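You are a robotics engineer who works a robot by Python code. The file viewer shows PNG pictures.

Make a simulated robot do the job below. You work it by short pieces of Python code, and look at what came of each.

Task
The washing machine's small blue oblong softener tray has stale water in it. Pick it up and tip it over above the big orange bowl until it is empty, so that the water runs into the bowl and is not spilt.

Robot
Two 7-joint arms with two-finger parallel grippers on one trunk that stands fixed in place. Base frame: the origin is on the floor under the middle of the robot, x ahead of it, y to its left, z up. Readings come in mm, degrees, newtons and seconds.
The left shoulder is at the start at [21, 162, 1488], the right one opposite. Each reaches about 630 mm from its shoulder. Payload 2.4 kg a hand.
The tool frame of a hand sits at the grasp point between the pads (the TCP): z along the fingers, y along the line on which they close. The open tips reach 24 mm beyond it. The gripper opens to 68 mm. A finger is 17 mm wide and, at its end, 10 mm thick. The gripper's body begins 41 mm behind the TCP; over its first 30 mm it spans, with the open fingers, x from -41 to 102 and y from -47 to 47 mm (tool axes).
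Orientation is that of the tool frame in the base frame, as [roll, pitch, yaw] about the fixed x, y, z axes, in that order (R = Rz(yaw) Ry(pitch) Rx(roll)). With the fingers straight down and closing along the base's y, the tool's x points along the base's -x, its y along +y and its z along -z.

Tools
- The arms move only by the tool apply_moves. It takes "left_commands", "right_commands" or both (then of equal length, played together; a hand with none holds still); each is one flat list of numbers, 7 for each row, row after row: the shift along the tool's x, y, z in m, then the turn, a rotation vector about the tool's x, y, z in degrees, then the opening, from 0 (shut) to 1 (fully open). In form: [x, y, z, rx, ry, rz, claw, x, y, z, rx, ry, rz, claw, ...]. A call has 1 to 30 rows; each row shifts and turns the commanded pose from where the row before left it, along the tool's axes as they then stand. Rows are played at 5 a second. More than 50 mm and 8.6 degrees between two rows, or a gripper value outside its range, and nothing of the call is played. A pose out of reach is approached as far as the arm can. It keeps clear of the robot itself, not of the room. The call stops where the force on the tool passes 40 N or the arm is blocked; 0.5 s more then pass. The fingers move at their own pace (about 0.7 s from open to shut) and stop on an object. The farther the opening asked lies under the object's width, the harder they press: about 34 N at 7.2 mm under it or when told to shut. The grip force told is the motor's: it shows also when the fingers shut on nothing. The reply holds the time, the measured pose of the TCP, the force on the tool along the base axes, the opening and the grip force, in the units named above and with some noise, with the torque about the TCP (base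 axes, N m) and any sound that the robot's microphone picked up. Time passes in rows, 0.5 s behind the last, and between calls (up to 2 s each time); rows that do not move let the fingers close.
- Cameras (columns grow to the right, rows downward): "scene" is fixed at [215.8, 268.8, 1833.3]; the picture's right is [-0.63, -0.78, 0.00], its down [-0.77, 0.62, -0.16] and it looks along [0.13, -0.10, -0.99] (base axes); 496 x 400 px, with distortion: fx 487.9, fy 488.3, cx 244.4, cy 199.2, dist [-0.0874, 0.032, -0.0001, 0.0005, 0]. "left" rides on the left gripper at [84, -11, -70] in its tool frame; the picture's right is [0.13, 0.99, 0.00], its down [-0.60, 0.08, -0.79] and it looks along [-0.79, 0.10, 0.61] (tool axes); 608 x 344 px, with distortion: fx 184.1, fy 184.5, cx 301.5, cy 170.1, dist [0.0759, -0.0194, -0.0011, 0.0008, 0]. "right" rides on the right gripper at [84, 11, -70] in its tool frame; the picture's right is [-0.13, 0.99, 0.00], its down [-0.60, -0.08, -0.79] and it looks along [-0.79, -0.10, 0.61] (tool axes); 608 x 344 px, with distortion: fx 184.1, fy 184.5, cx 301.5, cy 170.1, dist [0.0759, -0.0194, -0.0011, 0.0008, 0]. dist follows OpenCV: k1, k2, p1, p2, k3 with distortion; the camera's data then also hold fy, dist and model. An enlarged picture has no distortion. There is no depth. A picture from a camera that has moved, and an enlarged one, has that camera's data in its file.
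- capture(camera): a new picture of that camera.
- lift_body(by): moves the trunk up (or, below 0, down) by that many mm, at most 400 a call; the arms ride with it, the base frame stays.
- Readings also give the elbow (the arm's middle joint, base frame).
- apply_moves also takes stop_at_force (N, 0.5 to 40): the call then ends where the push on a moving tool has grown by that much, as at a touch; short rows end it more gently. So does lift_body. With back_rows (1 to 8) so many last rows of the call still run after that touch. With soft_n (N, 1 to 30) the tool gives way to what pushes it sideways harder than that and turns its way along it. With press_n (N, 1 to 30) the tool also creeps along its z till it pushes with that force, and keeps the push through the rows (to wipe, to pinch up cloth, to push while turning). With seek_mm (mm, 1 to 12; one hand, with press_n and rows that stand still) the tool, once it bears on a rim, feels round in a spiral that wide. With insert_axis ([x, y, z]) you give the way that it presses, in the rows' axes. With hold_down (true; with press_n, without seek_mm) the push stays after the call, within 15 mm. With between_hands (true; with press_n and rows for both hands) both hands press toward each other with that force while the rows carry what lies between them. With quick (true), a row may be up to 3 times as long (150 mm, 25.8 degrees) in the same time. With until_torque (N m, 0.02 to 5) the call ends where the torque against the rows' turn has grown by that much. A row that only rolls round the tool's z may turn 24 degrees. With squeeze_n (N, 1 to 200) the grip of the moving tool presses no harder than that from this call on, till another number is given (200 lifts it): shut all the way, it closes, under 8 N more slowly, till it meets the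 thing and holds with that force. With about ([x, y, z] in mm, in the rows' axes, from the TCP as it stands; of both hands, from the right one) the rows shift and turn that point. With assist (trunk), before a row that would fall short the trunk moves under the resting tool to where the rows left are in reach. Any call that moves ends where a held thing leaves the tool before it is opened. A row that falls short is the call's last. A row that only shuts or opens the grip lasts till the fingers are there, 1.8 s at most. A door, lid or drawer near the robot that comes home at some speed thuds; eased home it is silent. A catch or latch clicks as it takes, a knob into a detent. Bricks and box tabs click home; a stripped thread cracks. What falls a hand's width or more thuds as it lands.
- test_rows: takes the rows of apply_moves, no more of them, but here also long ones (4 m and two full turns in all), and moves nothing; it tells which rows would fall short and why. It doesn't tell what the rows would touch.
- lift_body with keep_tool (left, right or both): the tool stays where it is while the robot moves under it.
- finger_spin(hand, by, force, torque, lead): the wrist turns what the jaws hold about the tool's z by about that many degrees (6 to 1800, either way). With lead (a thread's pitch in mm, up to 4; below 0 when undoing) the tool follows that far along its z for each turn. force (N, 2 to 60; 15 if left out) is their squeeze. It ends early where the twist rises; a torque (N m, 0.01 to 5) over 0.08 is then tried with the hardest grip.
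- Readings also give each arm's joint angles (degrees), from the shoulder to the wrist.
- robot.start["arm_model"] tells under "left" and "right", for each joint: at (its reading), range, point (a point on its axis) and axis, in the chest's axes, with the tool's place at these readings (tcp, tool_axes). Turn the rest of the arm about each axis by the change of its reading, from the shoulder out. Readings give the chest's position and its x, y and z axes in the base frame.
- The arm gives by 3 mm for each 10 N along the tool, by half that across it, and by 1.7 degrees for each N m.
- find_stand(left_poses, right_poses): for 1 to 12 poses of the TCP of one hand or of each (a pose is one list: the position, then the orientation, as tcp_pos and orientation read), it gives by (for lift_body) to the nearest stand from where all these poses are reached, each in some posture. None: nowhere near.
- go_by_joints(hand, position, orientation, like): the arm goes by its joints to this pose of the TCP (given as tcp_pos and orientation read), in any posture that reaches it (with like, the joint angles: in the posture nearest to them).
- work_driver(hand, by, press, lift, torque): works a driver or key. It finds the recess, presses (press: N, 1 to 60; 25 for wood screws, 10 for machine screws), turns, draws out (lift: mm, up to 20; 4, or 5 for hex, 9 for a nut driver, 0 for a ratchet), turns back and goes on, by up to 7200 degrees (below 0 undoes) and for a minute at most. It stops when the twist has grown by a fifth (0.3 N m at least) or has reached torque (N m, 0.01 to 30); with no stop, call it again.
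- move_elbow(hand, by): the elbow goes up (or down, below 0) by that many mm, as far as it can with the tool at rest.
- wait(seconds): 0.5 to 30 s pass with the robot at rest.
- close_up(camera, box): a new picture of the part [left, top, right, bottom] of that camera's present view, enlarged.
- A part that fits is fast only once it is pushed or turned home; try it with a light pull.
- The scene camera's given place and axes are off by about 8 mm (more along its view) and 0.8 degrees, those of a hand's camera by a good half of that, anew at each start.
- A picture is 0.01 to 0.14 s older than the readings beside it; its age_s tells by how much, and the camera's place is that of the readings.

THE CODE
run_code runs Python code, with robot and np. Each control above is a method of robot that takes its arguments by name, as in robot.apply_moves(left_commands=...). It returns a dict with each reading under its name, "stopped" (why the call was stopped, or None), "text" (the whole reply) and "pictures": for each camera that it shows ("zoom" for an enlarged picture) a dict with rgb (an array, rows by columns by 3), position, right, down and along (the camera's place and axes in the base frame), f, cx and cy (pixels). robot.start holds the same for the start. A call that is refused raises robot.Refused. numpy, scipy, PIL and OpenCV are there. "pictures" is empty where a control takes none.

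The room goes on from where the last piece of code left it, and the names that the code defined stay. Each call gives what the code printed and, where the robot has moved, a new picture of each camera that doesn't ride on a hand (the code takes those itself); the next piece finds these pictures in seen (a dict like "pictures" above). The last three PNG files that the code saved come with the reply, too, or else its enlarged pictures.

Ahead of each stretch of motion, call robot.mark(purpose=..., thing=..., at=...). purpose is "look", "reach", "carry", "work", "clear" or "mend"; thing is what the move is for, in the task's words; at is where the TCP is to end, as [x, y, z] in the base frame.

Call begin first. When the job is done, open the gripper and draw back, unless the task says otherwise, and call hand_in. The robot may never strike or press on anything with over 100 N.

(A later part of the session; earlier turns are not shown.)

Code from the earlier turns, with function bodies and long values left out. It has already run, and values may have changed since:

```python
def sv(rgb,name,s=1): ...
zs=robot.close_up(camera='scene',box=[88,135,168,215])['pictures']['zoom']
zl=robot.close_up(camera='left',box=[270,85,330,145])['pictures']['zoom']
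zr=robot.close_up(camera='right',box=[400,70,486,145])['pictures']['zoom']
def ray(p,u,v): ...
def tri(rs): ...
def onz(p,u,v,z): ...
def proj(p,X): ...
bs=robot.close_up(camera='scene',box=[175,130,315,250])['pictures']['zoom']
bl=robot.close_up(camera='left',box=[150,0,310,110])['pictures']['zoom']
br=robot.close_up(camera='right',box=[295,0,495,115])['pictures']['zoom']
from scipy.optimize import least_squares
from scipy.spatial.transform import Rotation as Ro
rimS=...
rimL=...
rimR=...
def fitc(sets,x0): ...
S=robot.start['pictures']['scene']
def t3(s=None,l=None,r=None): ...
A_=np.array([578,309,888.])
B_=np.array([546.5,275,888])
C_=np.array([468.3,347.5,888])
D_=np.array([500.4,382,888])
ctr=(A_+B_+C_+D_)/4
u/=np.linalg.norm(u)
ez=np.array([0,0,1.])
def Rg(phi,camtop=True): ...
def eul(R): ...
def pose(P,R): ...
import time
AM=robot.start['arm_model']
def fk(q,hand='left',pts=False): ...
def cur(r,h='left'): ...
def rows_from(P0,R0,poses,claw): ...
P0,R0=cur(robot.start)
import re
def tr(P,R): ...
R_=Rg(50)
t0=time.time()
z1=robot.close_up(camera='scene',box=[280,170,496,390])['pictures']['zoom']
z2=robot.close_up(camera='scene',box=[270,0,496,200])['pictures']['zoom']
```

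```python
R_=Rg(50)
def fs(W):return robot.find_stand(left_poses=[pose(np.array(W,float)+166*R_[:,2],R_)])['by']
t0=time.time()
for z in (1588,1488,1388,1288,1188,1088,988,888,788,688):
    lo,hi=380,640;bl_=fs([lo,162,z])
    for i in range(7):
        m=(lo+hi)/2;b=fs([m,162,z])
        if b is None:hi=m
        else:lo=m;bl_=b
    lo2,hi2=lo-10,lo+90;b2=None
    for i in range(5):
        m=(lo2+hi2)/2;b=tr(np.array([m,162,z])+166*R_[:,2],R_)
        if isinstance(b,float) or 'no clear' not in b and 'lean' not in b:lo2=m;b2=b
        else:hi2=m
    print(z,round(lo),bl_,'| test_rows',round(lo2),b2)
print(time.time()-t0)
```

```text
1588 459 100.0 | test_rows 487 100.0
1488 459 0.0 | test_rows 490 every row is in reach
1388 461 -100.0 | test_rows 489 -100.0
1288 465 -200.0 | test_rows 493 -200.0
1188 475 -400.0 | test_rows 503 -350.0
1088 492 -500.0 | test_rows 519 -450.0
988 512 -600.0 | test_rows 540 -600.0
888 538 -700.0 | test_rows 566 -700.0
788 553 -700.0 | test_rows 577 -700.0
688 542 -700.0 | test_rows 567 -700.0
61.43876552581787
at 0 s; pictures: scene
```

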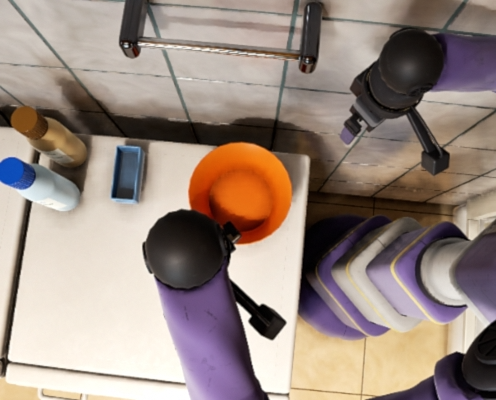

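```python
print('water corner',tri([ray(zl,510/2,467/2),ray(zr,434/2,504/2)]), 'inner rim',tri([ray(zl,507/2,542/2),ray(zr,470/2,573/2)]))
for z in (1150,1200,1250,1300): print('chest corner if z',z,onz(S,1090/2.4,660/2.4,z))
for z in (1000,1050,1100): print('col corners if z',z,onz(z1,708/2.4,405/2.4,z),onz(z1,915/2.4,215/2.4,z),onz(z1,920/2.4,655/2.4,z))
wa=np.array([0.70,0.714,0]);wb=np.array([-0.714,0.70,0])
print('machine corner',tri([ray(bl,158/2,35/2),ray(br,80/2,205/2)]), tri([ray(bl,158/2,35/2),ray(br,80/2,205/2),ray(bs,918/2,172/2)]))
X,e=t3(None,(291,196),(620,264));print('wall',X,e,X@wb)
X,e=t3((677,210),(291,196),(620,264));print('wall',X,e,X@wb)
def chest(r):return np.array(r['chest position']),np.array(r['chest axes']).T
CH0=chest(robot.start)
def chest_at(by):
    dx=np.interp(-by,[0,100,200,300,400,500,600,700],[0,2,6,15,28,45,66,93])
    return CH0[0]+[dx,0,by],Ro.from_rotvec([0,dx/400,0]).as_matrix()@CH0[1]
def fkw(q,hand,ch):
    T,RT,P,Ax=fk(q,hand,True);c,Rc=ch
    return c+Rc@T,Rc@RT,c+P@Rc.T,Ax@Rc.T
def ik(q,P,R,hand,ch,it=40):
    q=np.array(q,float);rg=np.array(AM[hand]['range'])
    for i in range(it):
        T,RT,Ps,Ax=fkw(q,hand,ch)
        e=np.r_[(P-T)/1000,Ro.from_matrix(R@RT.T).as_rotvec()*0.3]
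        if np.linalg.norm(e)<1e-4:break
        J=np.vstack([np.cross(Ax,T-Ps).T/1000,Ax.T*0.3])
        dq=J.T@np.linalg.solve(J@J.T+1e-4*np.eye(6),e)
        dq*=min(1,0.2/np.abs(dq).max())
        q=np.clip(q+np.degrees(dq),rg[:,0],rg[:,1])
    return q,np.linalg.norm(e)*1000,Ps
def ike(q,P,R,E,hand,ch,we=(0.02,0.02,0.02)):
    rg=np.array(AM[hand]['range'])
    def res(q):
        T,RT,Ps,_=fkw(q,hand,ch)
        return np.r_[P-T,Ro.from_matrix(R@RT.T).as_rotvec()*300,(Ps[3]-E)*we]
    s=least_squares(res,np.clip(q,rg[:,0]+1,rg[:,1]-1),bounds=(rg[:,0],rg[:,1]))
    return s.x,np.linalg.norm(s.fun[:6]),fkw(s.x,hand,ch)[2]
qL0=np.array(robot.start['left_joint angles']);qR0=np.array(robot.start['right_joint angles'])
print(fkw(qL0,'left',CH0)[0],fkw(qR0,'right',CH0)[0])
ch=chest_at(-450)
PG=ctr-30*u;PG[2]=874;RG=Rg(55)
for seed in ([60,50,0,45,30,-70,150],[60,50,0,45,30,-70,-150],[60,50,0,45,-150,70,0],[60,50,0,45,150,70,0],[80,50,-80,45,0,70,0]):
  for ez_ in (1010,970):
    q,e,Ps=ike(seed,PG,RG,np.array([150,400,ez_]),'left',ch,(0.002,0.002,0.05));print(q,round(e,1),Ps[3])
```

```text
water corner (array([572.3, 309.1, 858.9]), [1.3, 1.3]) inner rim (array([574.6, 309.5, 887.1]), [1.1, 1.1])
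chest corner if z 1150 [  35.7   34.9 1150. ]
chest corner if z 1200 [  48.8   52.  1200. ]
chest corner if z 1250 [  62.    69.2 1250. ]
chest corner if z 1300 [  75.2   86.3 1300. ]
col corners if z 1000 [  77.2   58.7 1000. ] [  82.   -59.3 1000. ] [ -49.4   58.4 1000. ]
col corners if z 1050 [  85.5   71.4 1050. ] [  90.   -39.6 1050. ] [ -33.5   71.  1050. ]
col corners if z 1100 [  93.8   84.  1100. ] [  98.   -19.9 1100. ] [ -17.6   83.6 1100. ]
machine corner (array([329.5,  14.8, 833.4]), [3.1, 3.1]) (array([330.6,   9.7, 833. ]), [6.0, 5.4, 9.3])
wall [438.1  10.1 991.5] [1.1, 1.1] -305.7516701289971
wall [442.4   4.7 988.2] [7.3, 3.2, 5.1] -312.60809150803095
[ 261.4  300.  1270.1] [ 272.6   12.5 1207.1]
[ 85.3  58.  -92.4  40.9 150.7 -59.6  97.8] 0.0 [ 202.9  351.4 1010. ]
[ 63.2  51.3 -32.9  40.9 105.3 -71.8 108.3] 0.0 [204.1 340.2 970.1]
[ 85.3  58.  -92.4  40.8 -29.4  59.6 -82.2] 0.0 [ 202.9  351.4 1010. ]
[ 63.2  51.3 -32.7  40.8 -74.8  71.9 -71.7] 0.0 [204.1 340.2 970.1]
[ 85.3  58.  -92.4  40.8 -29.4  59.6 -82.2] 0.0 [ 202.9  351.4 1010. ]
[ 63.2  51.3 -32.7  40.8 -74.8  71.9 -71.7] 0.0 [204.1 340.2 970.1]
[  89.8   19.4  103.    40.9  138.1   94.3 -106.9] 0.0 [ 272.   265.9 1010. ]
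[ 80.4  19.1  80.9  40.9 164.   99.  -98.5] 0.0 [267.7 265.  984.7]
[ 85.3  58.  -92.4  40.8 -29.4  59.6 -82.2] 0.0 [ 202.9  351.4 1010. ]
[ 63.2  51.3 -32.7  40.8 -74.8  71.9 -71.7] 0.0 [204.1 340.2 970.1]
at 0 s; pictures: none, as the robot has not moved
```

```python
from scipy.spatial.transform import Slerp
def ease(n,r=0.25):
    t=(np.arange(n)+.5)/n;v=np.minimum(1,np.minimum(t,1-t)/r);v=np.sin(v*np.pi/2)
    return np.cumsum(v)/v.sum()
def seg(Pa,Ra,Pb,Rb,n,via=None,r=0.25):
    sl=Slerp([0,1],Ro.from_matrix([Ra,Rb]));out=[]
    for s in ease(n,r):
        s=min(s,1.);pts=[np.array(Pa,float)]+[np.array(v,float) for v in (via or [])]+[np.array(Pb,float)]
        while len(pts)>1:pts=[(1-s)*a+s*b for a,b in zip(pts,pts[1:])]
        out.append((pts[0],sl(s).as_matrix()))
    return out
def sim(q,poses,hand,ch,every=3):
    for i,(P,R) in enumerate(poses):
        q,e,Ps=ik(q,P,R,hand,ch)
        if i%every==0 or i==len(poses)-1:print(i,P,'q',q,'err',round(e,1),'elbow',Ps[3],'b',round(Ps[3]@wb))
    return q
CH0=(np.array(robot.start['chest position'])+[5.2,2.4,-1.7],CH0[1]);ch=chest_at(-450)
PL0,RL0=cur(robot.start);PR0,RR0=cur(robot.start,'right')
Ppre=np.array([425,378,950+450.])
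pl=seg(PL0,RL0,Ppre,RG,22);pr=seg(PR0,RR0,np.array([236,-28,1160.]),RR0,22)
qL=sim(qL0,pl,'left',CH0);qR=sim(qR0,pr,'right',CH0,7)
sim(qR,[(pr[-1][0]-[0,0,450],RR0)],'right',ch)
qL2=sim(qL,[(Ppre-[0,0,450],RG),(PG-45*RG[:,2],RG),(PG,RG)],'left',ch,1)
print(robot.test_rows(left_commands=rows_from(PL0,RL0,pl,1),right_commands=rows_from(PR0,RR0,pr,1))['text'])
```

```text
0 [ 267.8  303.2 1268.9] q [   7.6   58.6    0.6  116.9   65.4 -111.    25.3] err 0.1 elbow [  67.2  369.  1366.6] b 210
3 [ 284.6  311.2 1283. ] q [  15.7   56.     0.9  106.7   70.  -115.    32.6] err 0.0 elbow [  86.3  363.2 1365.1] b 193
6 [ 310.6  323.6 1304.6] q [  26.9   56.1   -1.9   90.9   78.  -115.    45.9] err 0.1 elbow [ 109.   362.8 1378.7] b 176
9 [ 337.   336.1 1326.6] q [  36.5   54.1   -1.8   76.1   81.3 -115.    59.6] err 0.0 elbow [ 129.9  358.  1388.8] b 158
12 [ 363.3  348.7 1348.6] q [  44.1   52.     0.6   64.3   81.7 -112.8   74.9] err 0.0 elbow [ 146.   353.4 1398.9] b 143
15 [ 389.7  361.2 1370.6] q [  48.8   50.6    4.    57.6   81.  -107.4   92.6] err 0.0 elbow [ 155.3  350.8 1407. ] b 135
18 [ 414.3  372.9 1391.1] q [  50.7   49.5    7.3   56.5   79.  -100.1  111.7] err 0.0 elbow [ 159.7  348.8 1409.7] b 130
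21 [ 425.  378. 1400.] q [ 51.2  49.    8.4  57.3  77.4 -96.5 120.8] err 0.0 elbow [ 161.3  347.7 1409.8] b 128
0 [ 277.6   14.4 1205.4] q [  34.8    7.1  -54.9  103.    35.2 -115.    64.5] err 0.2 elbow [ 174.  -167.8 1297.8] b -242
7 [ 263.9    0.5 1190.5] q [  31.    11.   -55.7  107.1   34.2 -113.4   64.8] err 0.0 elbow [ 160.6 -184.3 1289.3] b -244
14 [ 247.7  -16.1 1172.7] q [  26.7   15.8  -56.6  111.2   32.7 -110.6   64.8] err 0.0 elbow [ 143.6 -203.9 1282. ] b -245
21 [ 236.  -28. 1160.] q [  23.6   19.3  -57.2  113.6   31.6 -108.2   64.7] err 0.0 elbow [ 131.  -217.9 1278.6] b -246
0 [236. -28. 710.] q [  23.1   20.5  -59.   121.6   27.6 -111.1   68.2] err 0.0 elbow [ 145.2 -222.4  818.6] b -259
0 [425. 378. 950.] q [ 42.6  51.9  17.8  71.4  83.2 -98.5 126.8] err 0.0 elbow [166.8 358.  937.9] b 132
1 [474.4 374.  899.8] q [ 53.   46.    7.4  51.6  76.9 -90.4 113.6] err 0.1 elbow [200.  339.3 944.2] b 95
2 [501.4 348.9 874. ] q [ 55.6  40.7   4.   46.3  73.9 -84.8 110.9] err 0.0 elbow [216.7 322.2 940. ] b 71
every row is in reach
at 0 s; pictures: scene
```

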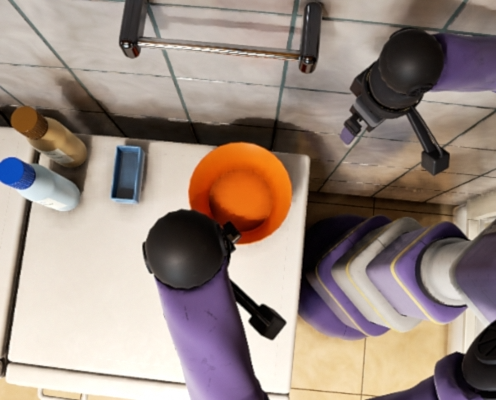

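```python
PRp=np.array([238,-30,1130.])
qRp,e,Ps=ike(qR0,PRp,RR0,np.array([70,-175,1255]),'right',CH0);print('right',qRp,e,Ps[3],Ps[3]@wb)
for s in np.linspace(0,1,5):
    T,RT,Ps,_=fkw(qR0+s*(qRp-qR0),'right',CH0);print(' ',T,Ps[3],round(Ps[3]@wb))
sim(qRp,[(PRp-[0,0,450],RR0)],'right',ch)
qLp,e,Ps=ike(qL,Ppre,RG,np.array([150,370,1470]),'left',CH0,(0.002,0.002,0.05));print('left',qLp,e,Ps[3])
for s in np.linspace(0,1,7):
    T,RT,Ps,_=fkw(qL0+s*(qLp-qL0),'left',CH0);print(' ',T,Ps[3],round(T@wb))
qL2=sim(qLp,[(Ppre-[0,0,450],RG),(PG-45*RG[:,2],RG),(PG,RG)],'left',ch,1)
BC=np.array([346.5,183,925.]);BR=98
def Rh(az,phi,psi):
    a=np.radians(az);uu=np.array([np.cos(a),np.sin(a),0]);ph=np.radians(phi)
    z=np.sin(ph)*uu-np.cos(ph)*ez;x=np.cos(ph)*uu+np.sin(ph)*ez
    return np.stack([x,np.cross(z,x),z],1)@Ro.from_euler('z',psi,degrees=True).as_matrix()
def traypts(ctr,u,PG,RG):
    w=np.cross(ez,u)
    return np.array([RG.T@(ctr+a*54*u+b*24*w-c*41*ez-PG) for c in (0,1) for a,b in ((1,-1),(1,1),(-1,1),(-1,-1))])
TP=traypts(ctr,u,PG,RG);lip=TP[0]
HP=np.array([[x,y,z] for x in (-41,0,41) for y in (-47,0,47) for z in (-41,-71,-110)]+[[x,y,z] for x in (70,105) for y in (-32,10) for z in (-50,-95)]+[[x,y,-166] for x,y in ((40,0),(-40,0),(0,40),(0,-40))],float)
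rim=np.array([BC+[r*np.cos(a),r*np.sin(a),dz] for a in np.linspace(0,2*np.pi,90) for r,dz in ((98,0),(87,-25),(76,-50))])
def clr(P,R):
    f=lambda Q:np.linalg.norm((P+Q@R.T)[:,None]-rim[None],axis=2).min()
    return round(f(TP)),round(f(HP)),round((P+HP@R.T)[:,2].min())
AZ=-72
def pourpose(psi):
    phi=np.interp(psi,[0,30,60,90,120,150],[55,51,50,54,62,72])
    R=Rh(AZ,phi,psi);a=np.radians(AZ)
    Lp=BC+15*np.array([np.cos(a),np.sin(a),0]);Lp[2]=np.interp(psi,[0,60,100,150],[990,952,942,942])
    return Lp-R@lip,R
Pp,Rp=pourpose(0)
car=seg(PG,RG,Pp,Rp,18,via=[PG+[-5,0,100],PG+[-40,-20,115]])
q=sim(qL2,car,'left',ch);print([clr(*p) for p in car])
pp=[pourpose(p) for p in np.linspace(0,150,31)]
q=sim(q,pp,'left',ch);print([clr(*p) for p in pp[::3]])
nT=RG.T@ez;print([round(np.degrees(np.arccos(np.clip((R@nT)[2],-1,1)))) for P,R in pp[::3]])
```

```text
right [   7.     7.1  -39.5  107.7   10.2 -108.3   42.3] 0.001741508839463383 [  73.7 -172.8 1251.4] -173.5852554487233
  [ 277.8   14.9 1205.4] [ 171.4 -165.4 1295.7] -238
  [ 270.8    8.8 1186.7] [ 149.1 -167.1 1280.6] -223
  [ 262.2   -0.7 1167.7] [ 125.2 -168.9 1268.1] -208
  [ 251.4  -13.6 1148.7] [ 100.  -170.8 1258.3] -191
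  [ 238.  -30. 1130.] [  73.7 -172.8 1251.4] -174
0 [238. -30. 680.] q [   5.2    8.7  -41.6  115.7    6.7 -109.8   44.2] err 0.0 elbow [  80.5 -178.6  796.2] b -183
left [ 72.9  71.4 -60.5  57.3 126.7 -70.5 115.3] 0.00020770019249463547 [ 122.3  384.3 1470. ]
  [ 266.6  302.4 1268.4] [  65.1  369.6 1366.9] 21
  [ 293.4  289.2 1271.5] [  85.9  371.7 1380. ] -7
  [ 320.1  283.3 1282.5] [ 102.4  373.9 1396.3] -30
  [ 348.   287.1 1301. ] [ 114.3  376.3 1414.5] -48
  [ 377.   302.7 1326.9] [ 121.5  378.8 1433.6] -57
  [ 404.3  332.6 1360.1] [ 124.   381.5 1452.5] -56
  [ 425.  378. 1400.] [ 122.3  384.3 1470. ] -39
0 [425. 378. 950.] q [ 70.5  82.4 -58.1  71.4 132.1 -66.  116.6] err 0.0 elbow [ 116.1  398.9 1025.3] b 196
1 [474.4 374.  899.8] q [ 70.9  66.6 -59.4  51.6 128.8 -66.5 108.1] err 0.1 elbow [172.3 375.4 999.7] b 140
2 [501.4 348.9 874. ] q [ 70.6  59.  -60.5  46.3 127.3 -62.9 106.7] err 0.0 elbow [196.7 358.  987.2] b 110
0 [501.2 348.8 877.5] q [ 71.2  59.  -60.5  46.2 127.1 -63.6 106.9] err 0.0 elbow [197.1 358.1 988.7] b 110
3 [496.4 347.2 916. ] q [ 78.1  59.1 -61.   44.7 125.2 -71.8 107.9] err 0.0 elbow [ 201.4  358.3 1005.2] b 107
6 [481.6 339.3 952.2] q [ 83.3  60.8 -60.9  47.2 124.5 -79.5 109.4] err 0.0 elbow [ 197.9  362.4 1019.2] b 112
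9 [455.  323.5 972.6] q [ 83.1  66.4 -60.   58.5 126.9 -82.1 112.3] err 0.0 elbow [ 178.1  375.  1023.5] b 135
12 [414.1 298.1 979.8] q [ 79.1  75.8 -59.   76.5 132.2 -79.7 115.1] err 0.0 elbow [ 142.8  391.1 1025.7] b 172
15 [363.  265.7 977.6] q [ 74.5  87.  -59.4  96.4 138.8 -73.3 115.2] err 0.0 elbow [  99.   402.4 1035.3] b 211
17 [348. 256. 976.] q [ 73.7  90.2 -60.  101.8 140.5 -71.3 114.8] err 0.1 elbow [  86.7  404.  1039.5] b 221
[(112, 83, 867), (109, 84, 877), (106, 86, 891), (105, 86, 906), (103, 87, 920), (94, 90, 932), (84, 89, 942), (73, 87, 951), (61, 85, 957), (49, 81, 962), (37, 77, 966), (28, 72, 969), (30, 67, 970), (31, 61, 970), (28, 56, 969), (26, 53, 968), (25, 51, 966), (25, 51, 966)]
0 [348. 256. 976.] q [ 73.7  90.2 -60.  101.8 140.5 -71.3 114.8] err 0.1 elbow [  86.7  404.  1039.5] b 221
3 [363.3 256.3 976. ] q [ 75.   85.5 -58.7  97.9 136.  -74.  102.7] err 0.0 elbow [ 104.8  401.5 1033.8] b 206
6 [377.  253.  978.4] q [ 76.5  81.  -57.3  94.8 131.5 -76.6  91.1] err 0.0 elbow [ 122.3  397.5 1029.6] b 191
9 [387.9 246.9 980.7] q [ 77.2  77.5 -56.2  92.8 129.  -77.7  78.3] err 0.1 elbow [ 135.6  393.5 1026.3] b 179
12 [395.5 238.2 984.1] q [ 77.7  74.6 -54.9  92.1 126.6 -78.4  65.9] err 0.1 elbow [ 146.2  389.7 1024.2] b 168
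15 [398.5 229.5 991.8] q [ 77.   73.5 -53.   92.4 127.1 -77.5  52.3] err 0.0 elbow [ 150.3  388.1 1022.5] b 164
18 [397.  220.5 999.6] q [ 75.8  73.3 -50.9  94.2 127.9 -76.1  38.9] err 0.0 elbow [ 150.2  388.  1021.4] b 164
21 [ 390.4  214.2 1007. ] q [ 72.5  75.3 -48.2  97.1 131.7 -72.7  23.3] err 0.0 elbow [ 141.8  391.2 1020.5] b 173
24 [ 379.6  209.4 1015.2] q [ 68.6  78.5 -45.3 100.8 136.5 -68.9   6.9] err 0.0 elbow [ 128.7  395.5 1022.1] b 185
27 [ 365.   207.8 1020.2] q [ 62.8  84.  -43.1 105.1 145.  -63.5 -13.6] err 0.0 elbow [ 107.9  400.8 1028.4] b 203
30 [ 347.9  207.8 1021.3] q [ 57.6  91.2 -44.  109.6 156.8 -58.2 -38.7] err 0.0 elbow [  83.7  404.3 1042.1] b 223
[(25, 51, 966), (21, 46, 959), (23, 46, 958), (26, 47, 959), (33, 51, 964), (44, 56, 973), (50, 61, 986), (48, 58, 981), (50, 57, 980), (55, 41, 965), (61, 22, 946)]
[0, 12, 24, 36, 47, 59, 70, 83, 95, 108, 120]
at 0 s; pictures: none, as the robot has not moved
```

```python
def show(r,hs=('left',)):
    print('stopped',r['stopped'],'t',r.get('time'))
    for h in hs:
        for k in ('tcp_pos','orientation','wrist_force','torque','gripper_width','grip_force','joint angles','elbow'):print('  ',h,k,r.get(h+'_'+k))
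    print('  chest',r.get('chest position'),r.get('chest axes'))
robot.mark(purpose='clear',thing='right hand away from the washing machine before the trunk sinks',at=[float(v) for v in PRp])
r=robot.go_by_joints(hand='right',position=[float(v) for v in PRp],orientation=[float(v) for v in eul(RR0)],like=[float(v) for v in qRp])
print(r['text'])
if r['stopped'] is None:
    robot.mark(purpose='reach',thing='blue softener tray',at=[float(v) for v in Ppre])
    r=robot.go_by_joints(hand='left',position=[float(v) for v in Ppre],orientation=[float(v) for v in eul(RG)],like=[float(v) for v in qLp])
    print(r['text'])
```

```text
time: 2.1
left_tcp_pos: [266.1, 303.0, 1268.0]
left_orientation: [-179.9, -0.2, -180.0]
left_wrist_force: [0.3, -0.2, -0.2]
left_torque: [0.0, 0.04, -0.01]
left_gripper_width: 68.1
left_grip_force: 0.0
left_joint angles: [6.8, 58.9, 0.8, 117.7, 65.0, -110.6, 24.7]
left_elbow: [63.4, 367.8, 1368.6]
right_tcp_pos: [238.2, -31.1, 1129.7]
right_orientation: [-180.0, -0.2, -180.0]
right_wrist_force: [-0.1, 0.2, -0.5]
right_torque: [0.01, 0.0, 0.01]
right_gripper_width: 67.9
right_grip_force: 0.1
right_joint angles: [7.0, 6.7, -39.1, 107.3, 10.0, -108.2, 41.7]
right_elbow: [65.2, -174.4, 1253.7]
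trunk travel left (down, up): [-701.0, 149.0]
chest position: [5.6, 2.9, 1487.5]
chest axes: [[1.0, 0.0, -0.0053], [0.0, 1.0, -0.0018], [0.0053, 0.0018, 1.0]]
time: 4.9
left_tcp_pos: [424.1, 377.6, 1401.0]
left_orientation: [179.7, -54.9, -42.9]
left_wrist_force: [0.3, 0.3, -0.4]
left_torque: [-0.01, 0.0, -0.01]
left_gripper_width: 68.1
left_grip_force: 0.1
left_joint angles: [71.1, 71.2, -57.2, 57.6, 125.1, -71.2, 116.1]
left_elbow: [117.3, 384.6, 1469.4]
right_tcp_pos: [237.8, -31.1, 1129.8]
right_orientation: [-180.0, -0.2, -180.0]
right_wrist_force: [0.4, 0.3, -0.4]
right_torque: [-0.01, 0.03, 0.0]
right_gripper_width: 67.9
right_grip_force: 0.0
right_joint angles: [6.8, 6.8, -39.0, 107.8, 10.0, -108.4, 41.8]
right_elbow: [68.4, -175.3, 1253.6]
trunk travel left (down, up): [-701.0, 149.0]
chest position: [4.2, 3.5, 1487.6]
chest axes: [[1.0, 0.0, -0.0058], [0.0, 1.0, -0.0024], [0.0058, 0.0024, 1.0]]
at 5 s; pictures: scene
```

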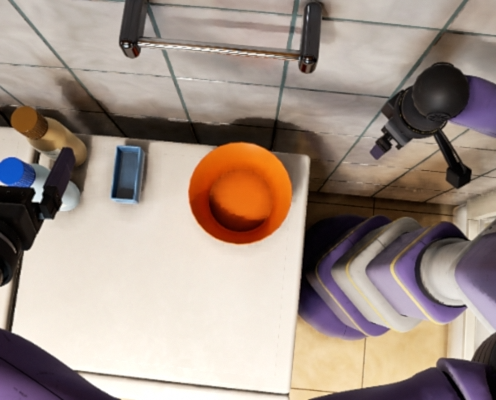

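```python
l1=robot.capture(camera='left')['pictures']['left']
robot.mark(purpose='reach',thing='blue softener tray',at=[424.,378.,1001.])
r=robot.lift_body(by=-400)
print(r['text'])
c=robot.capture(camera='left');l2=c['pictures']['left'];sv(l2['rgb'],'l2.png',2)
r2=robot.capture(camera='right')['pictures']['right'];sv(r2['rgb'],'r2.png',2)
print(proj(l2,np.array([A_,B_,C_,D_]))*2)
```

```text
time: 10.2
left_tcp_pos: [425.0, 377.7, 1000.8]
left_orientation: [179.6, -55.0, -42.8]
left_wrist_force: [0.2, -0.1, 0.4]
left_torque: [0.03, -0.02, -0.02]
left_gripper_width: 68.1
left_grip_force: 0.1
left_joint angles: [48.5, 71.3, -17.1, 68.5, 112.4, -77.2, 123.4]
left_elbow: [123.4, 383.8, 1040.3]
right_tcp_pos: [237.9, -30.9, 730.6]
right_orientation: [179.9, -0.1, -180.0]
right_wrist_force: [-0.1, -0.6, 0.6]
right_torque: [-0.01, 0.02, -0.01]
right_gripper_width: 67.9
right_grip_force: 0.2
right_joint angles: [3.9, 2.3, -35.0, 114.1, 0.4, -110.4, 35.3]
right_elbow: [55.7, -154.9, 845.8]
trunk travel left (down, up): [-301.0, 549.0]
chest position: [31.7, 2.9, 1087.2]
chest axes: [[0.9931, -0.0003, -0.1176], [0.0, 1.0, -0.0025], [0.1176, 0.0025, 0.9931]]
[[509.7  62.6]
 [588.3  75.6]
 [576.1 252.8]
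 [496.2 244.2]]
at 10 s; pictures: scene, l2.png, r2.png
```

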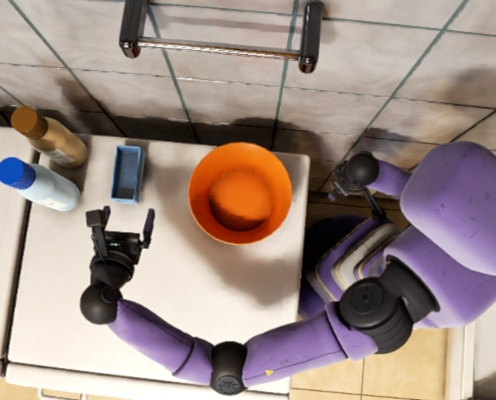

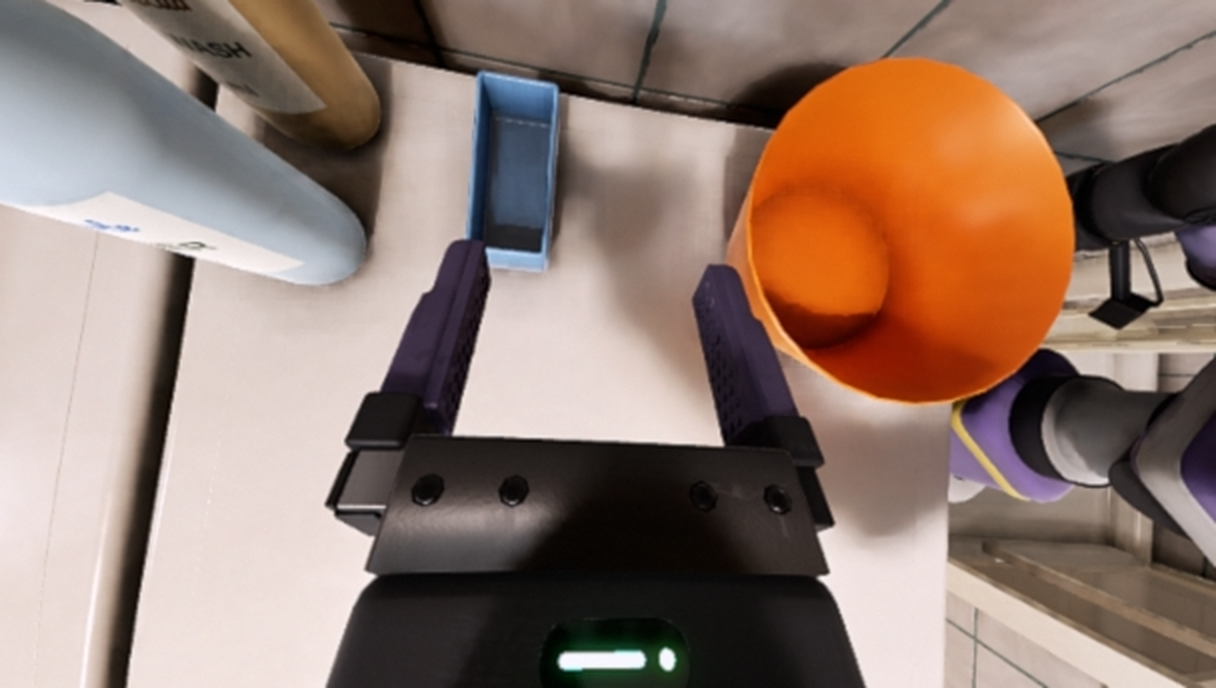

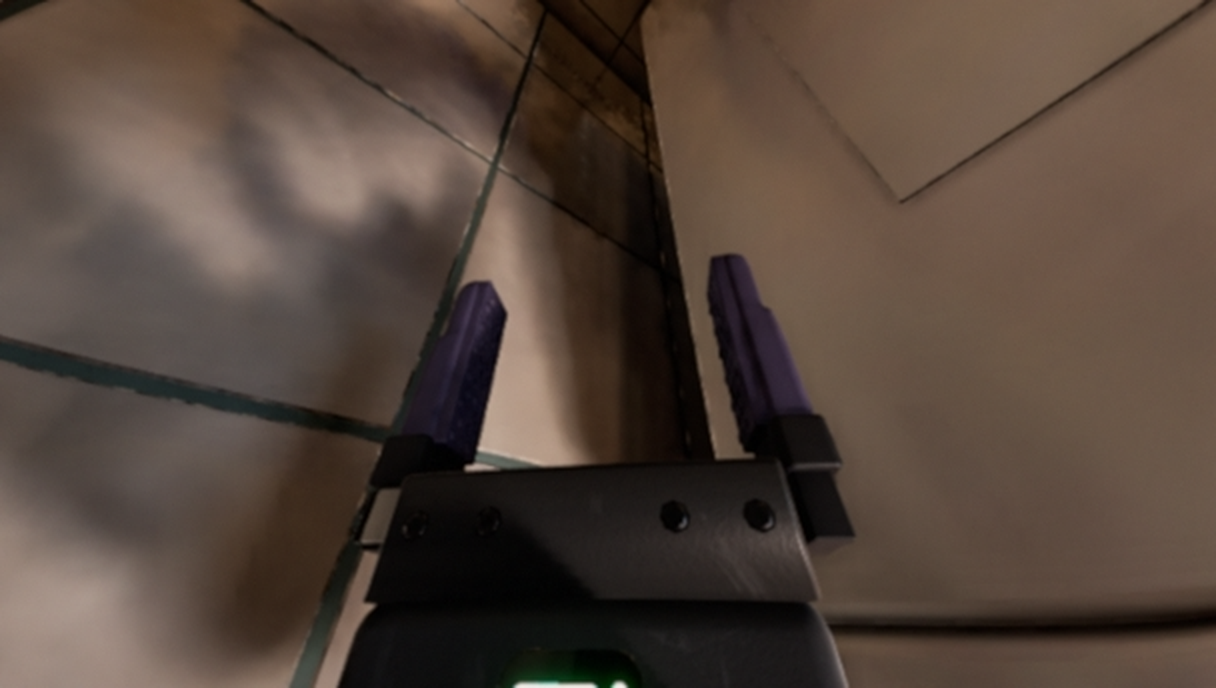

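```python
c2=robot.close_up(camera='left',box=[200,28,320,142]);zl2=c2['pictures']['zoom'];sv(zl2['rgb'],'zl2.png',3)
cf=robot.close_up(camera='left',box=[170,105,420,245]);zf=cf['pictures']['zoom'];sv(zf['rgb'],'zf.png',3)
cb=robot.close_up(camera='left',box=[350,20,550,210]);bl2=cb['pictures']['zoom'];sv(bl2['rgb'],'bl2.png',3)
r400=r
print({k:v for k,v in zl2.items() if k!='rgb'})
print(c2.keys())
Pc,Rc=cur(r)
for y in (-34,34):
    print(y,proj(zf,np.array([Pc+Rc@[x,y,z] for x,z in ((8.5,24),(-8.5,24),(0,24),(8.5,0),(-8.5,0))]))*3+1)
```

```text
{'position': array([ 425.4,  392.4, 1111. ]), 'right': array([-0.6, -0.8,  0.1]), 'down': array([-0.8,  0.6, -0. ]), 'along': array([-0. , -0.1, -1. ]), 'f': 583.0, 'cx': 432.1, 'cy': 432.1, 'age_s': 0.024}
dict_keys(['stopped', 'text', '3.17 times; it has an f, cx and cy of its own', 'pictures'])
-34 [[564.1 106.7]
 [581.6 255.6]
 [573.4 185.2]
 [506.8 312.9]
 [533.2 456.6]]
34 [[1346.9  188.7]
 [1286.3  321.9]
 [1315.   258.7]
 [1399.2  392.7]
 [1325.6  519.4]]
at 10 s; pictures: zl2.png, zf.png, bl2.png
```

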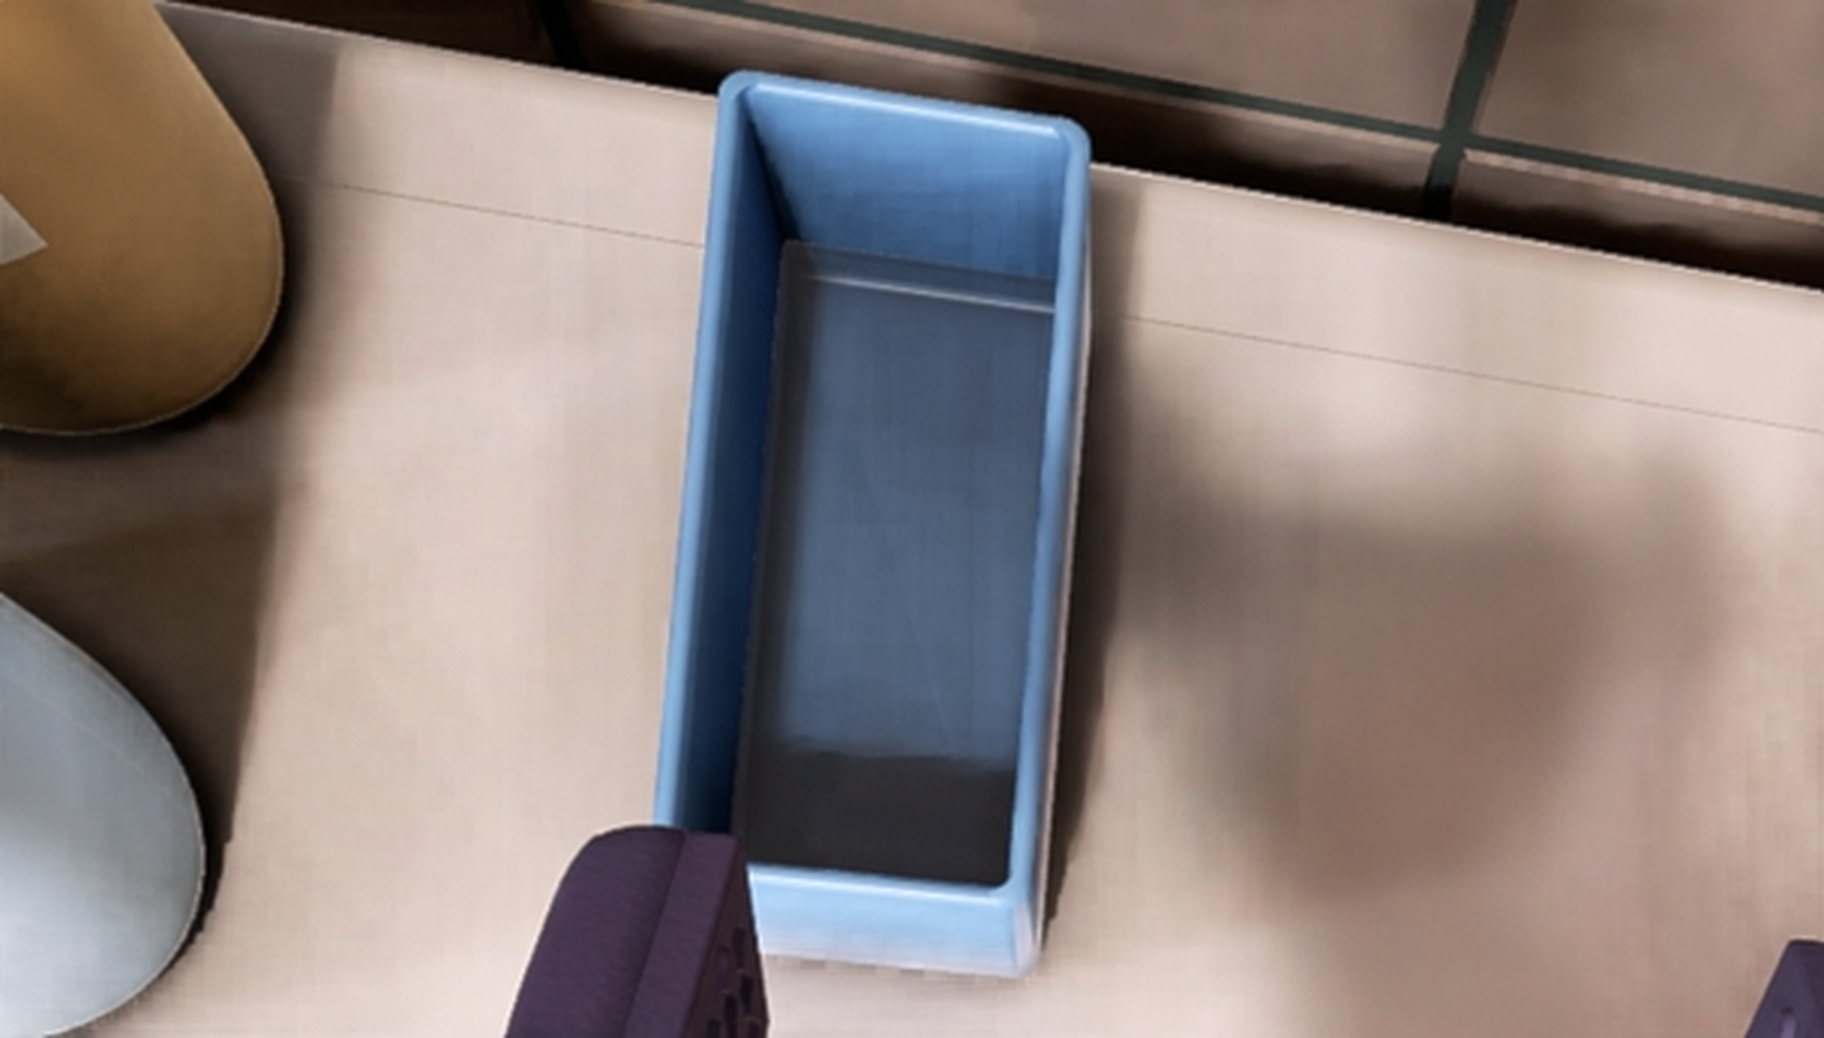

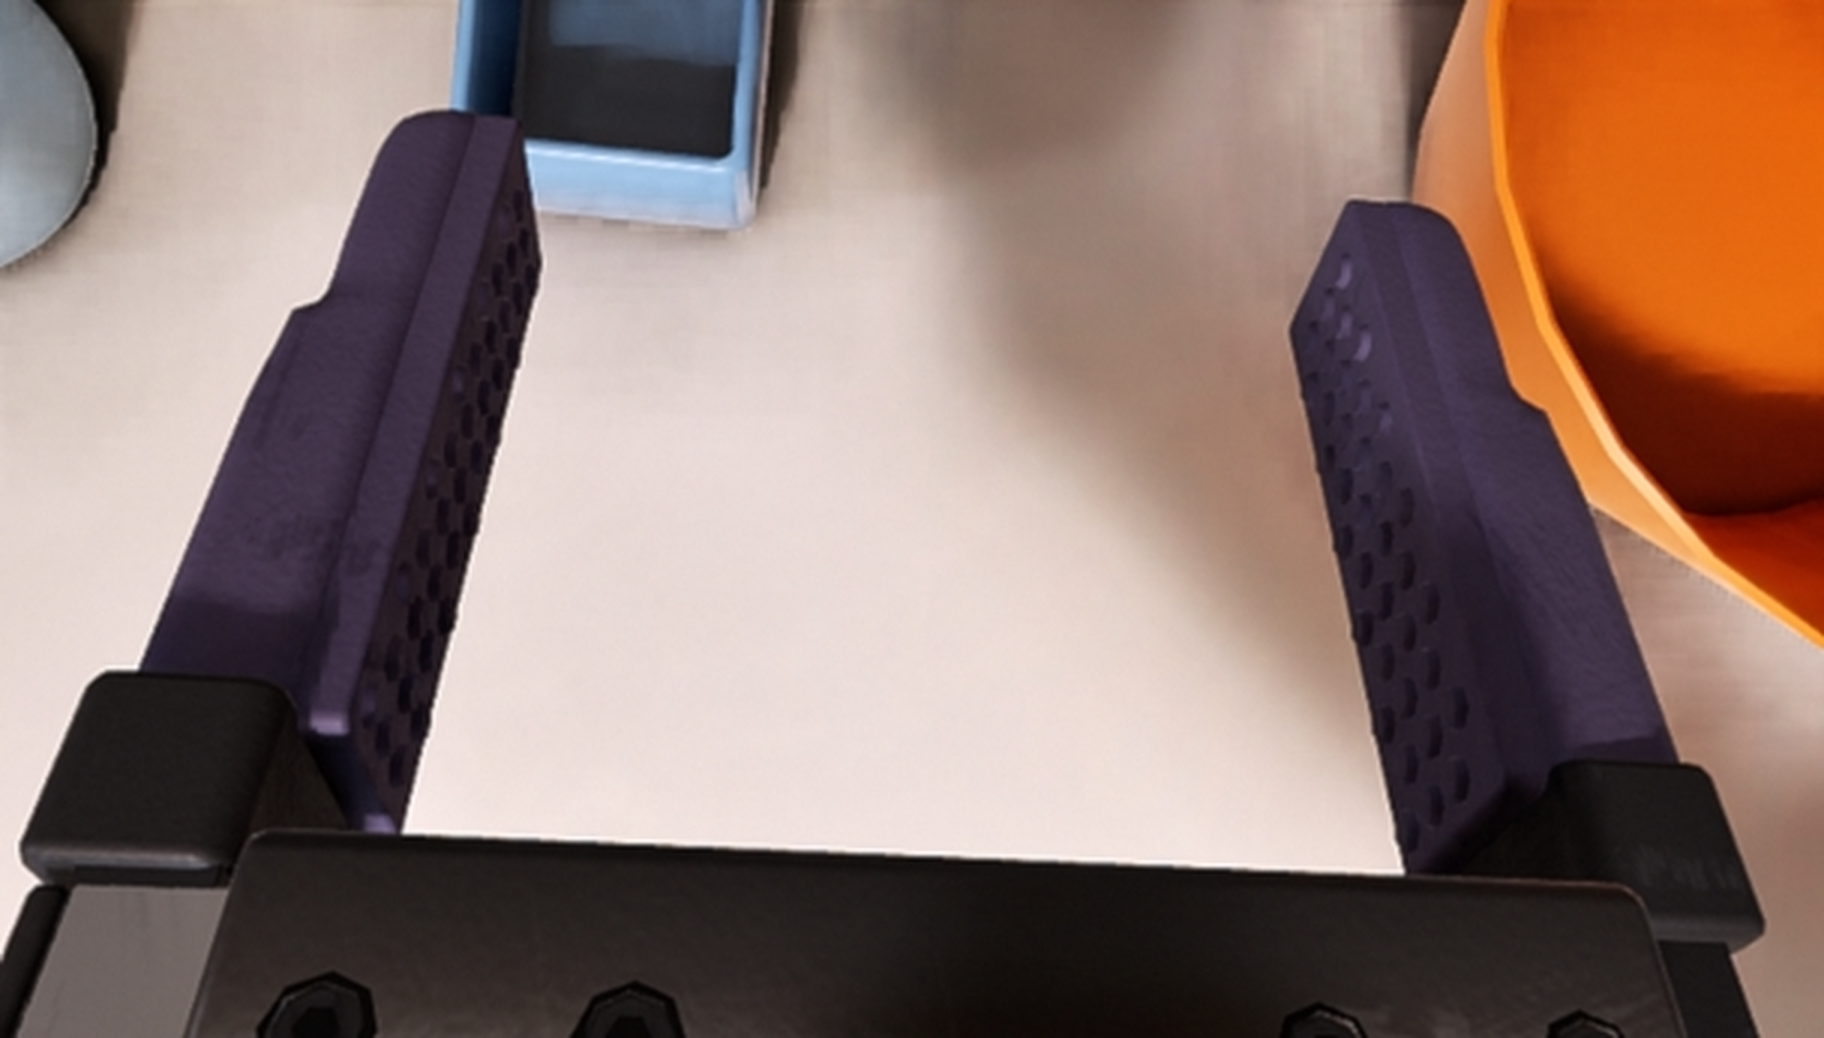

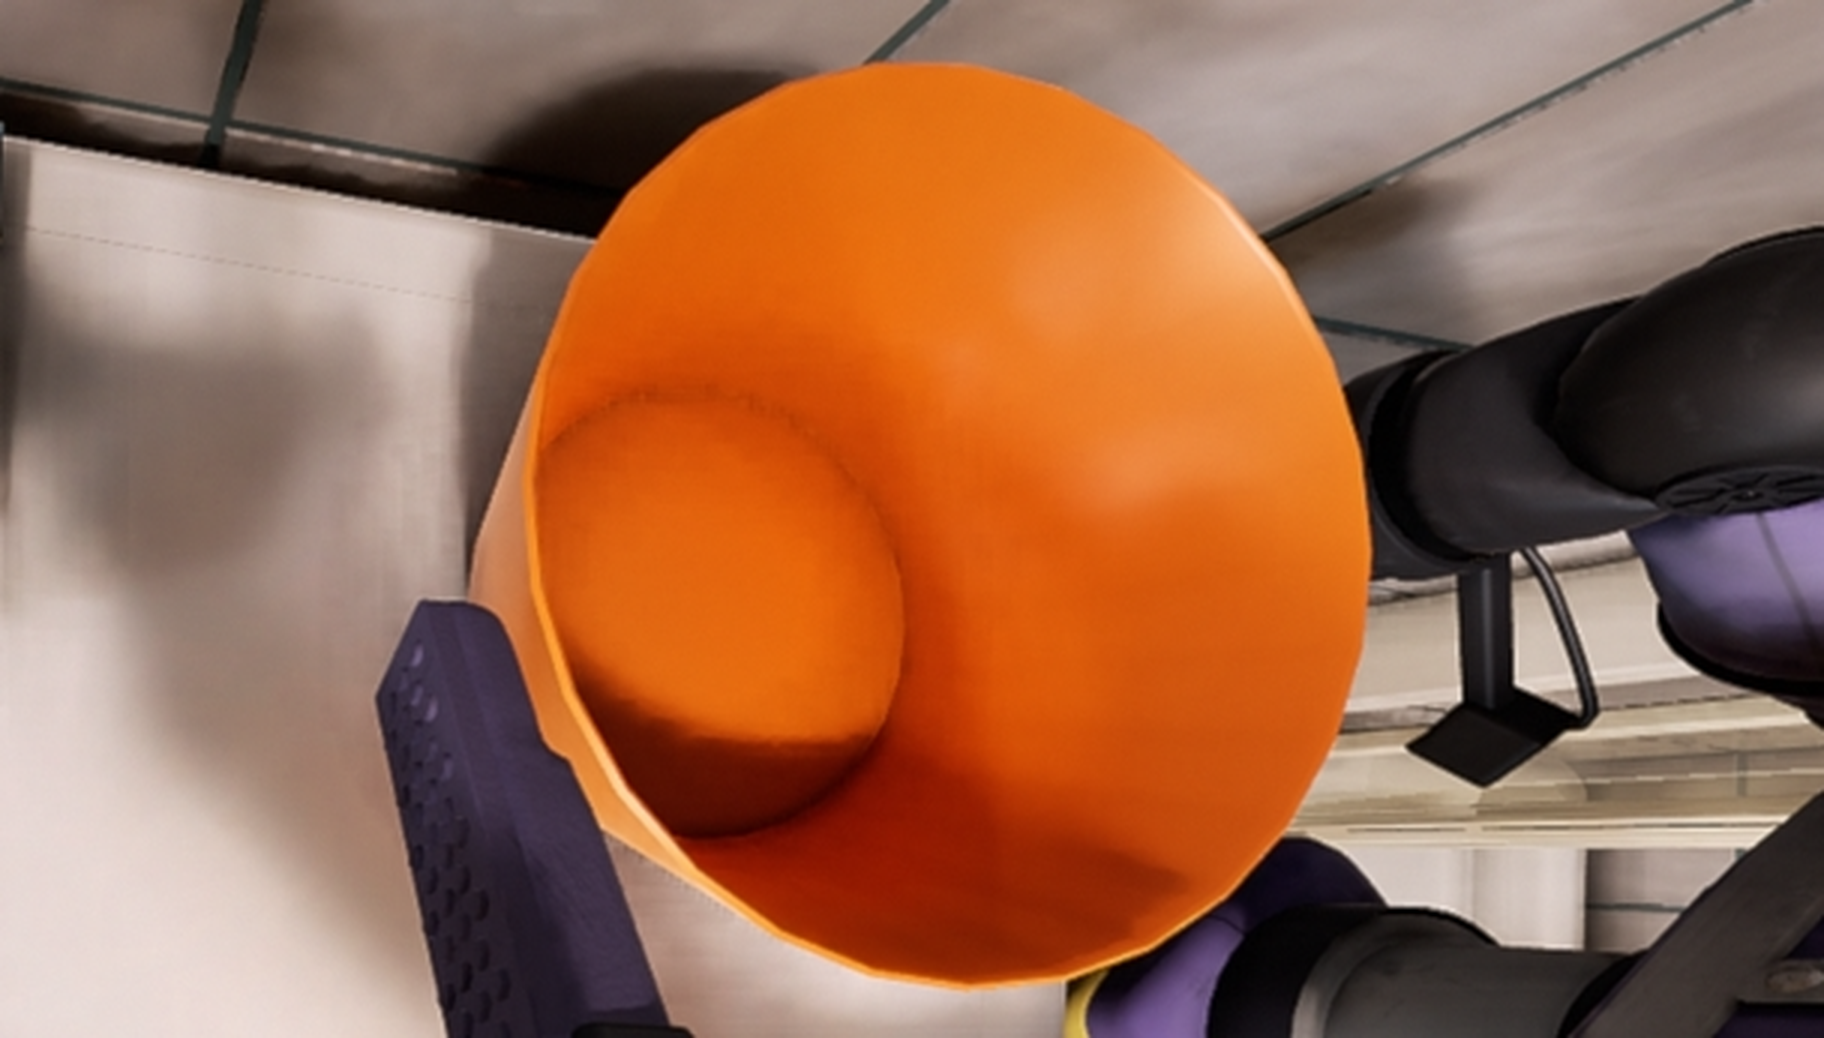

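```python
pp1=proj(l1,np.array([A_,B_,C_,D_]));print(pp1)
x0,y0=int(pp1[:,0].min()-25),int(pp1[:,1].min()-12)
crop=l1['rgb'][y0:y0+60,x0:x0+60];sv(crop,'l1c.png',14);print(x0,y0)
sv(l1['rgb'],'l1.png',2)
def px(pts,s):return (np.array(pts,float)+.5)/s-.5
rimL2=[(540,375),(573,277),(630,193),(700,128),(780,85),(868,63),(960,63),(1052,85),(1138,128),(1217,192),(1283,270),(1332,360),(1362,455),(1372,555),(1362,655),(1335,745),(1290,825),(1230,895),(1155,948),(1065,980),(968,991),(870,977),(775,938),(690,878),(615,795),(562,697),(531,592),(525,483)]
botL2=[(545,445),(620,402),(690,393),(770,413),(840,470),(890,550),(904,630),(885,730),(830,795),(770,828),(690,836)]
def adj(p,e):
    M=np.stack([p['right'],p['down'],p['along']],1);M2=M@Ro.from_rotvec(np.radians(e[3:])).as_matrix()
    q=dict(p);q['position']=np.array(p['position'])+M@e[:3];q['right'],q['down'],q['along']=M2.T;return q
def corners(t):
    c=np.array(t[:3]);a=np.radians(t[3]);uu=np.array([np.cos(a),np.sin(a),0]);ww=np.cross(ez,uu)
    d={}
    for k,(i,j) in dict(A=(1,1),B=(1,-1),C=(-1,-1),D=(-1,1)).items():
        d[k]=c+i*t[4]/2*uu+j*t[5]/2*ww;d[k+"'"]=d[k]-t[6]*ez
    return d
OB=[(0,zs,2,{'A':(384,102),'B':(620,117),'C':(562,648),'D':(320,629),"B'":(666,180),"C'":(610,684)}),
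(1,zl,2,{'A':(507,552),'B':(385,446),'C':(712,209),'D':(831,343),"B'":(394,340),"C'":(706,109),"D'":(818,232)}),
(2,zr,2,{'A':(469,583),'B':(382,511),'C':(813,221),'D':(894,319),"B'":(330,413),"C'":(731,126)}),
(1,zl2,3,{'A':(721,66),'B':(1090,121),'C':(1030,905),"C'":(1034,981)})]
FO=(np.array([Pc+Rc@p for p in ([8.5,-34,24],[-8.5,-34,24],[8.5,34,24],[-8.5,34,24])]),px([(516,118),(541,262),(1349,199),(1290,328)],3))
RIM=[(0,bs,2,rimS),(1,bl,2,rimL),(2,br,2,rimR),(1,bl2,3,rimL2)]
def res(x):
    E=x[:18].reshape(3,6);t=x[18:25];b=x[25:29];cs=corners(t);out=[]
    for ci,p,s,o in OB:
        q=adj(p,E[ci])
        for k,uv in o.items():
            dist=np.linalg.norm(cs[k]-q['position'])
            out+=list((proj(q,cs[k])[0]-px(uv,s))/p['f']*dist/(0.5+dist/1000))
    out+=list(((proj(adj(zf,E[1]),FO[0])-FO[1])/zf['f']*120/0.5).ravel())
    for ci,p,s,pts in RIM:
        q=adj(p,E[ci])
        for uv in px(pts,s):
            P=onz(q,*uv,b[2]);out.append((np.hypot(*(P[:2]-b[:2]))-b[3])/2)
    out+=list(E[0]/[6,6,10,.6,.6,.6])+list(E[1]/[3.5,3.5,6,.4,.4,.4])+list(E[2]/[3.5,3.5,6,.4,.4,.4])
    return np.array(out)
xs=np.r_[np.zeros(18),ctr,-43,107,47,41,BC,98]
s=least_squares(res,xs);xs=s.x
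np.set_printoptions(precision=2,suppress=True)
print(xs[:18].reshape(3,6));print('tray',xs[18:25]);print('bowl',xs[25:]);print(s.fun[:54],np.std(s.fun))
print(np.sqrt(np.diag(np.linalg.inv(s.jac.T@s.jac)))[18:])
```

```text
[[272.  125.9]
 [285.8 127.4]
 [283.5 158.9]
 [269.3 157.6]]
244 113
[[-5.74  3.17  7.5  -0.29 -0.48  0.14]
 [ 0.3  -2.3   6.56 -0.11  0.61  0.18]
 [ 1.99 -3.7   4.98  0.14 -0.36 -0.08]]
tray [536.76 337.78 866.91 -42.88 110.43  48.76  44.96]
bowl [353.31 187.16 908.77  99.72]
[ 0.33  0.59 -0.12  0.7  -0.01 -0.35  0.71 -0.02 -0.17 -0.45  0.12 -0.79
  0.02  0.36 -0.1  -0.17  0.51 -0.05 -0.04 -0.61  0.06  0.44  0.58 -0.6
  0.47  1.37  0.3   0.31 -0.02 -0.6   0.55 -0.28  0.5   0.59 -0.54 -0.06
 -1.28  0.03  0.7   0.01 -0.69 -0.16 -0.37  0.45  0.67 -0.34  0.52 -1.3
  0.03  0.92 -0.08 -0.46 -1.08  1.21] 0.43552228564754597
[1.23 0.55 2.1  0.3  0.76 0.57 0.87 0.63 1.06 1.42 0.49]
at 10 s; pictures: l1c.png, l1.png
```

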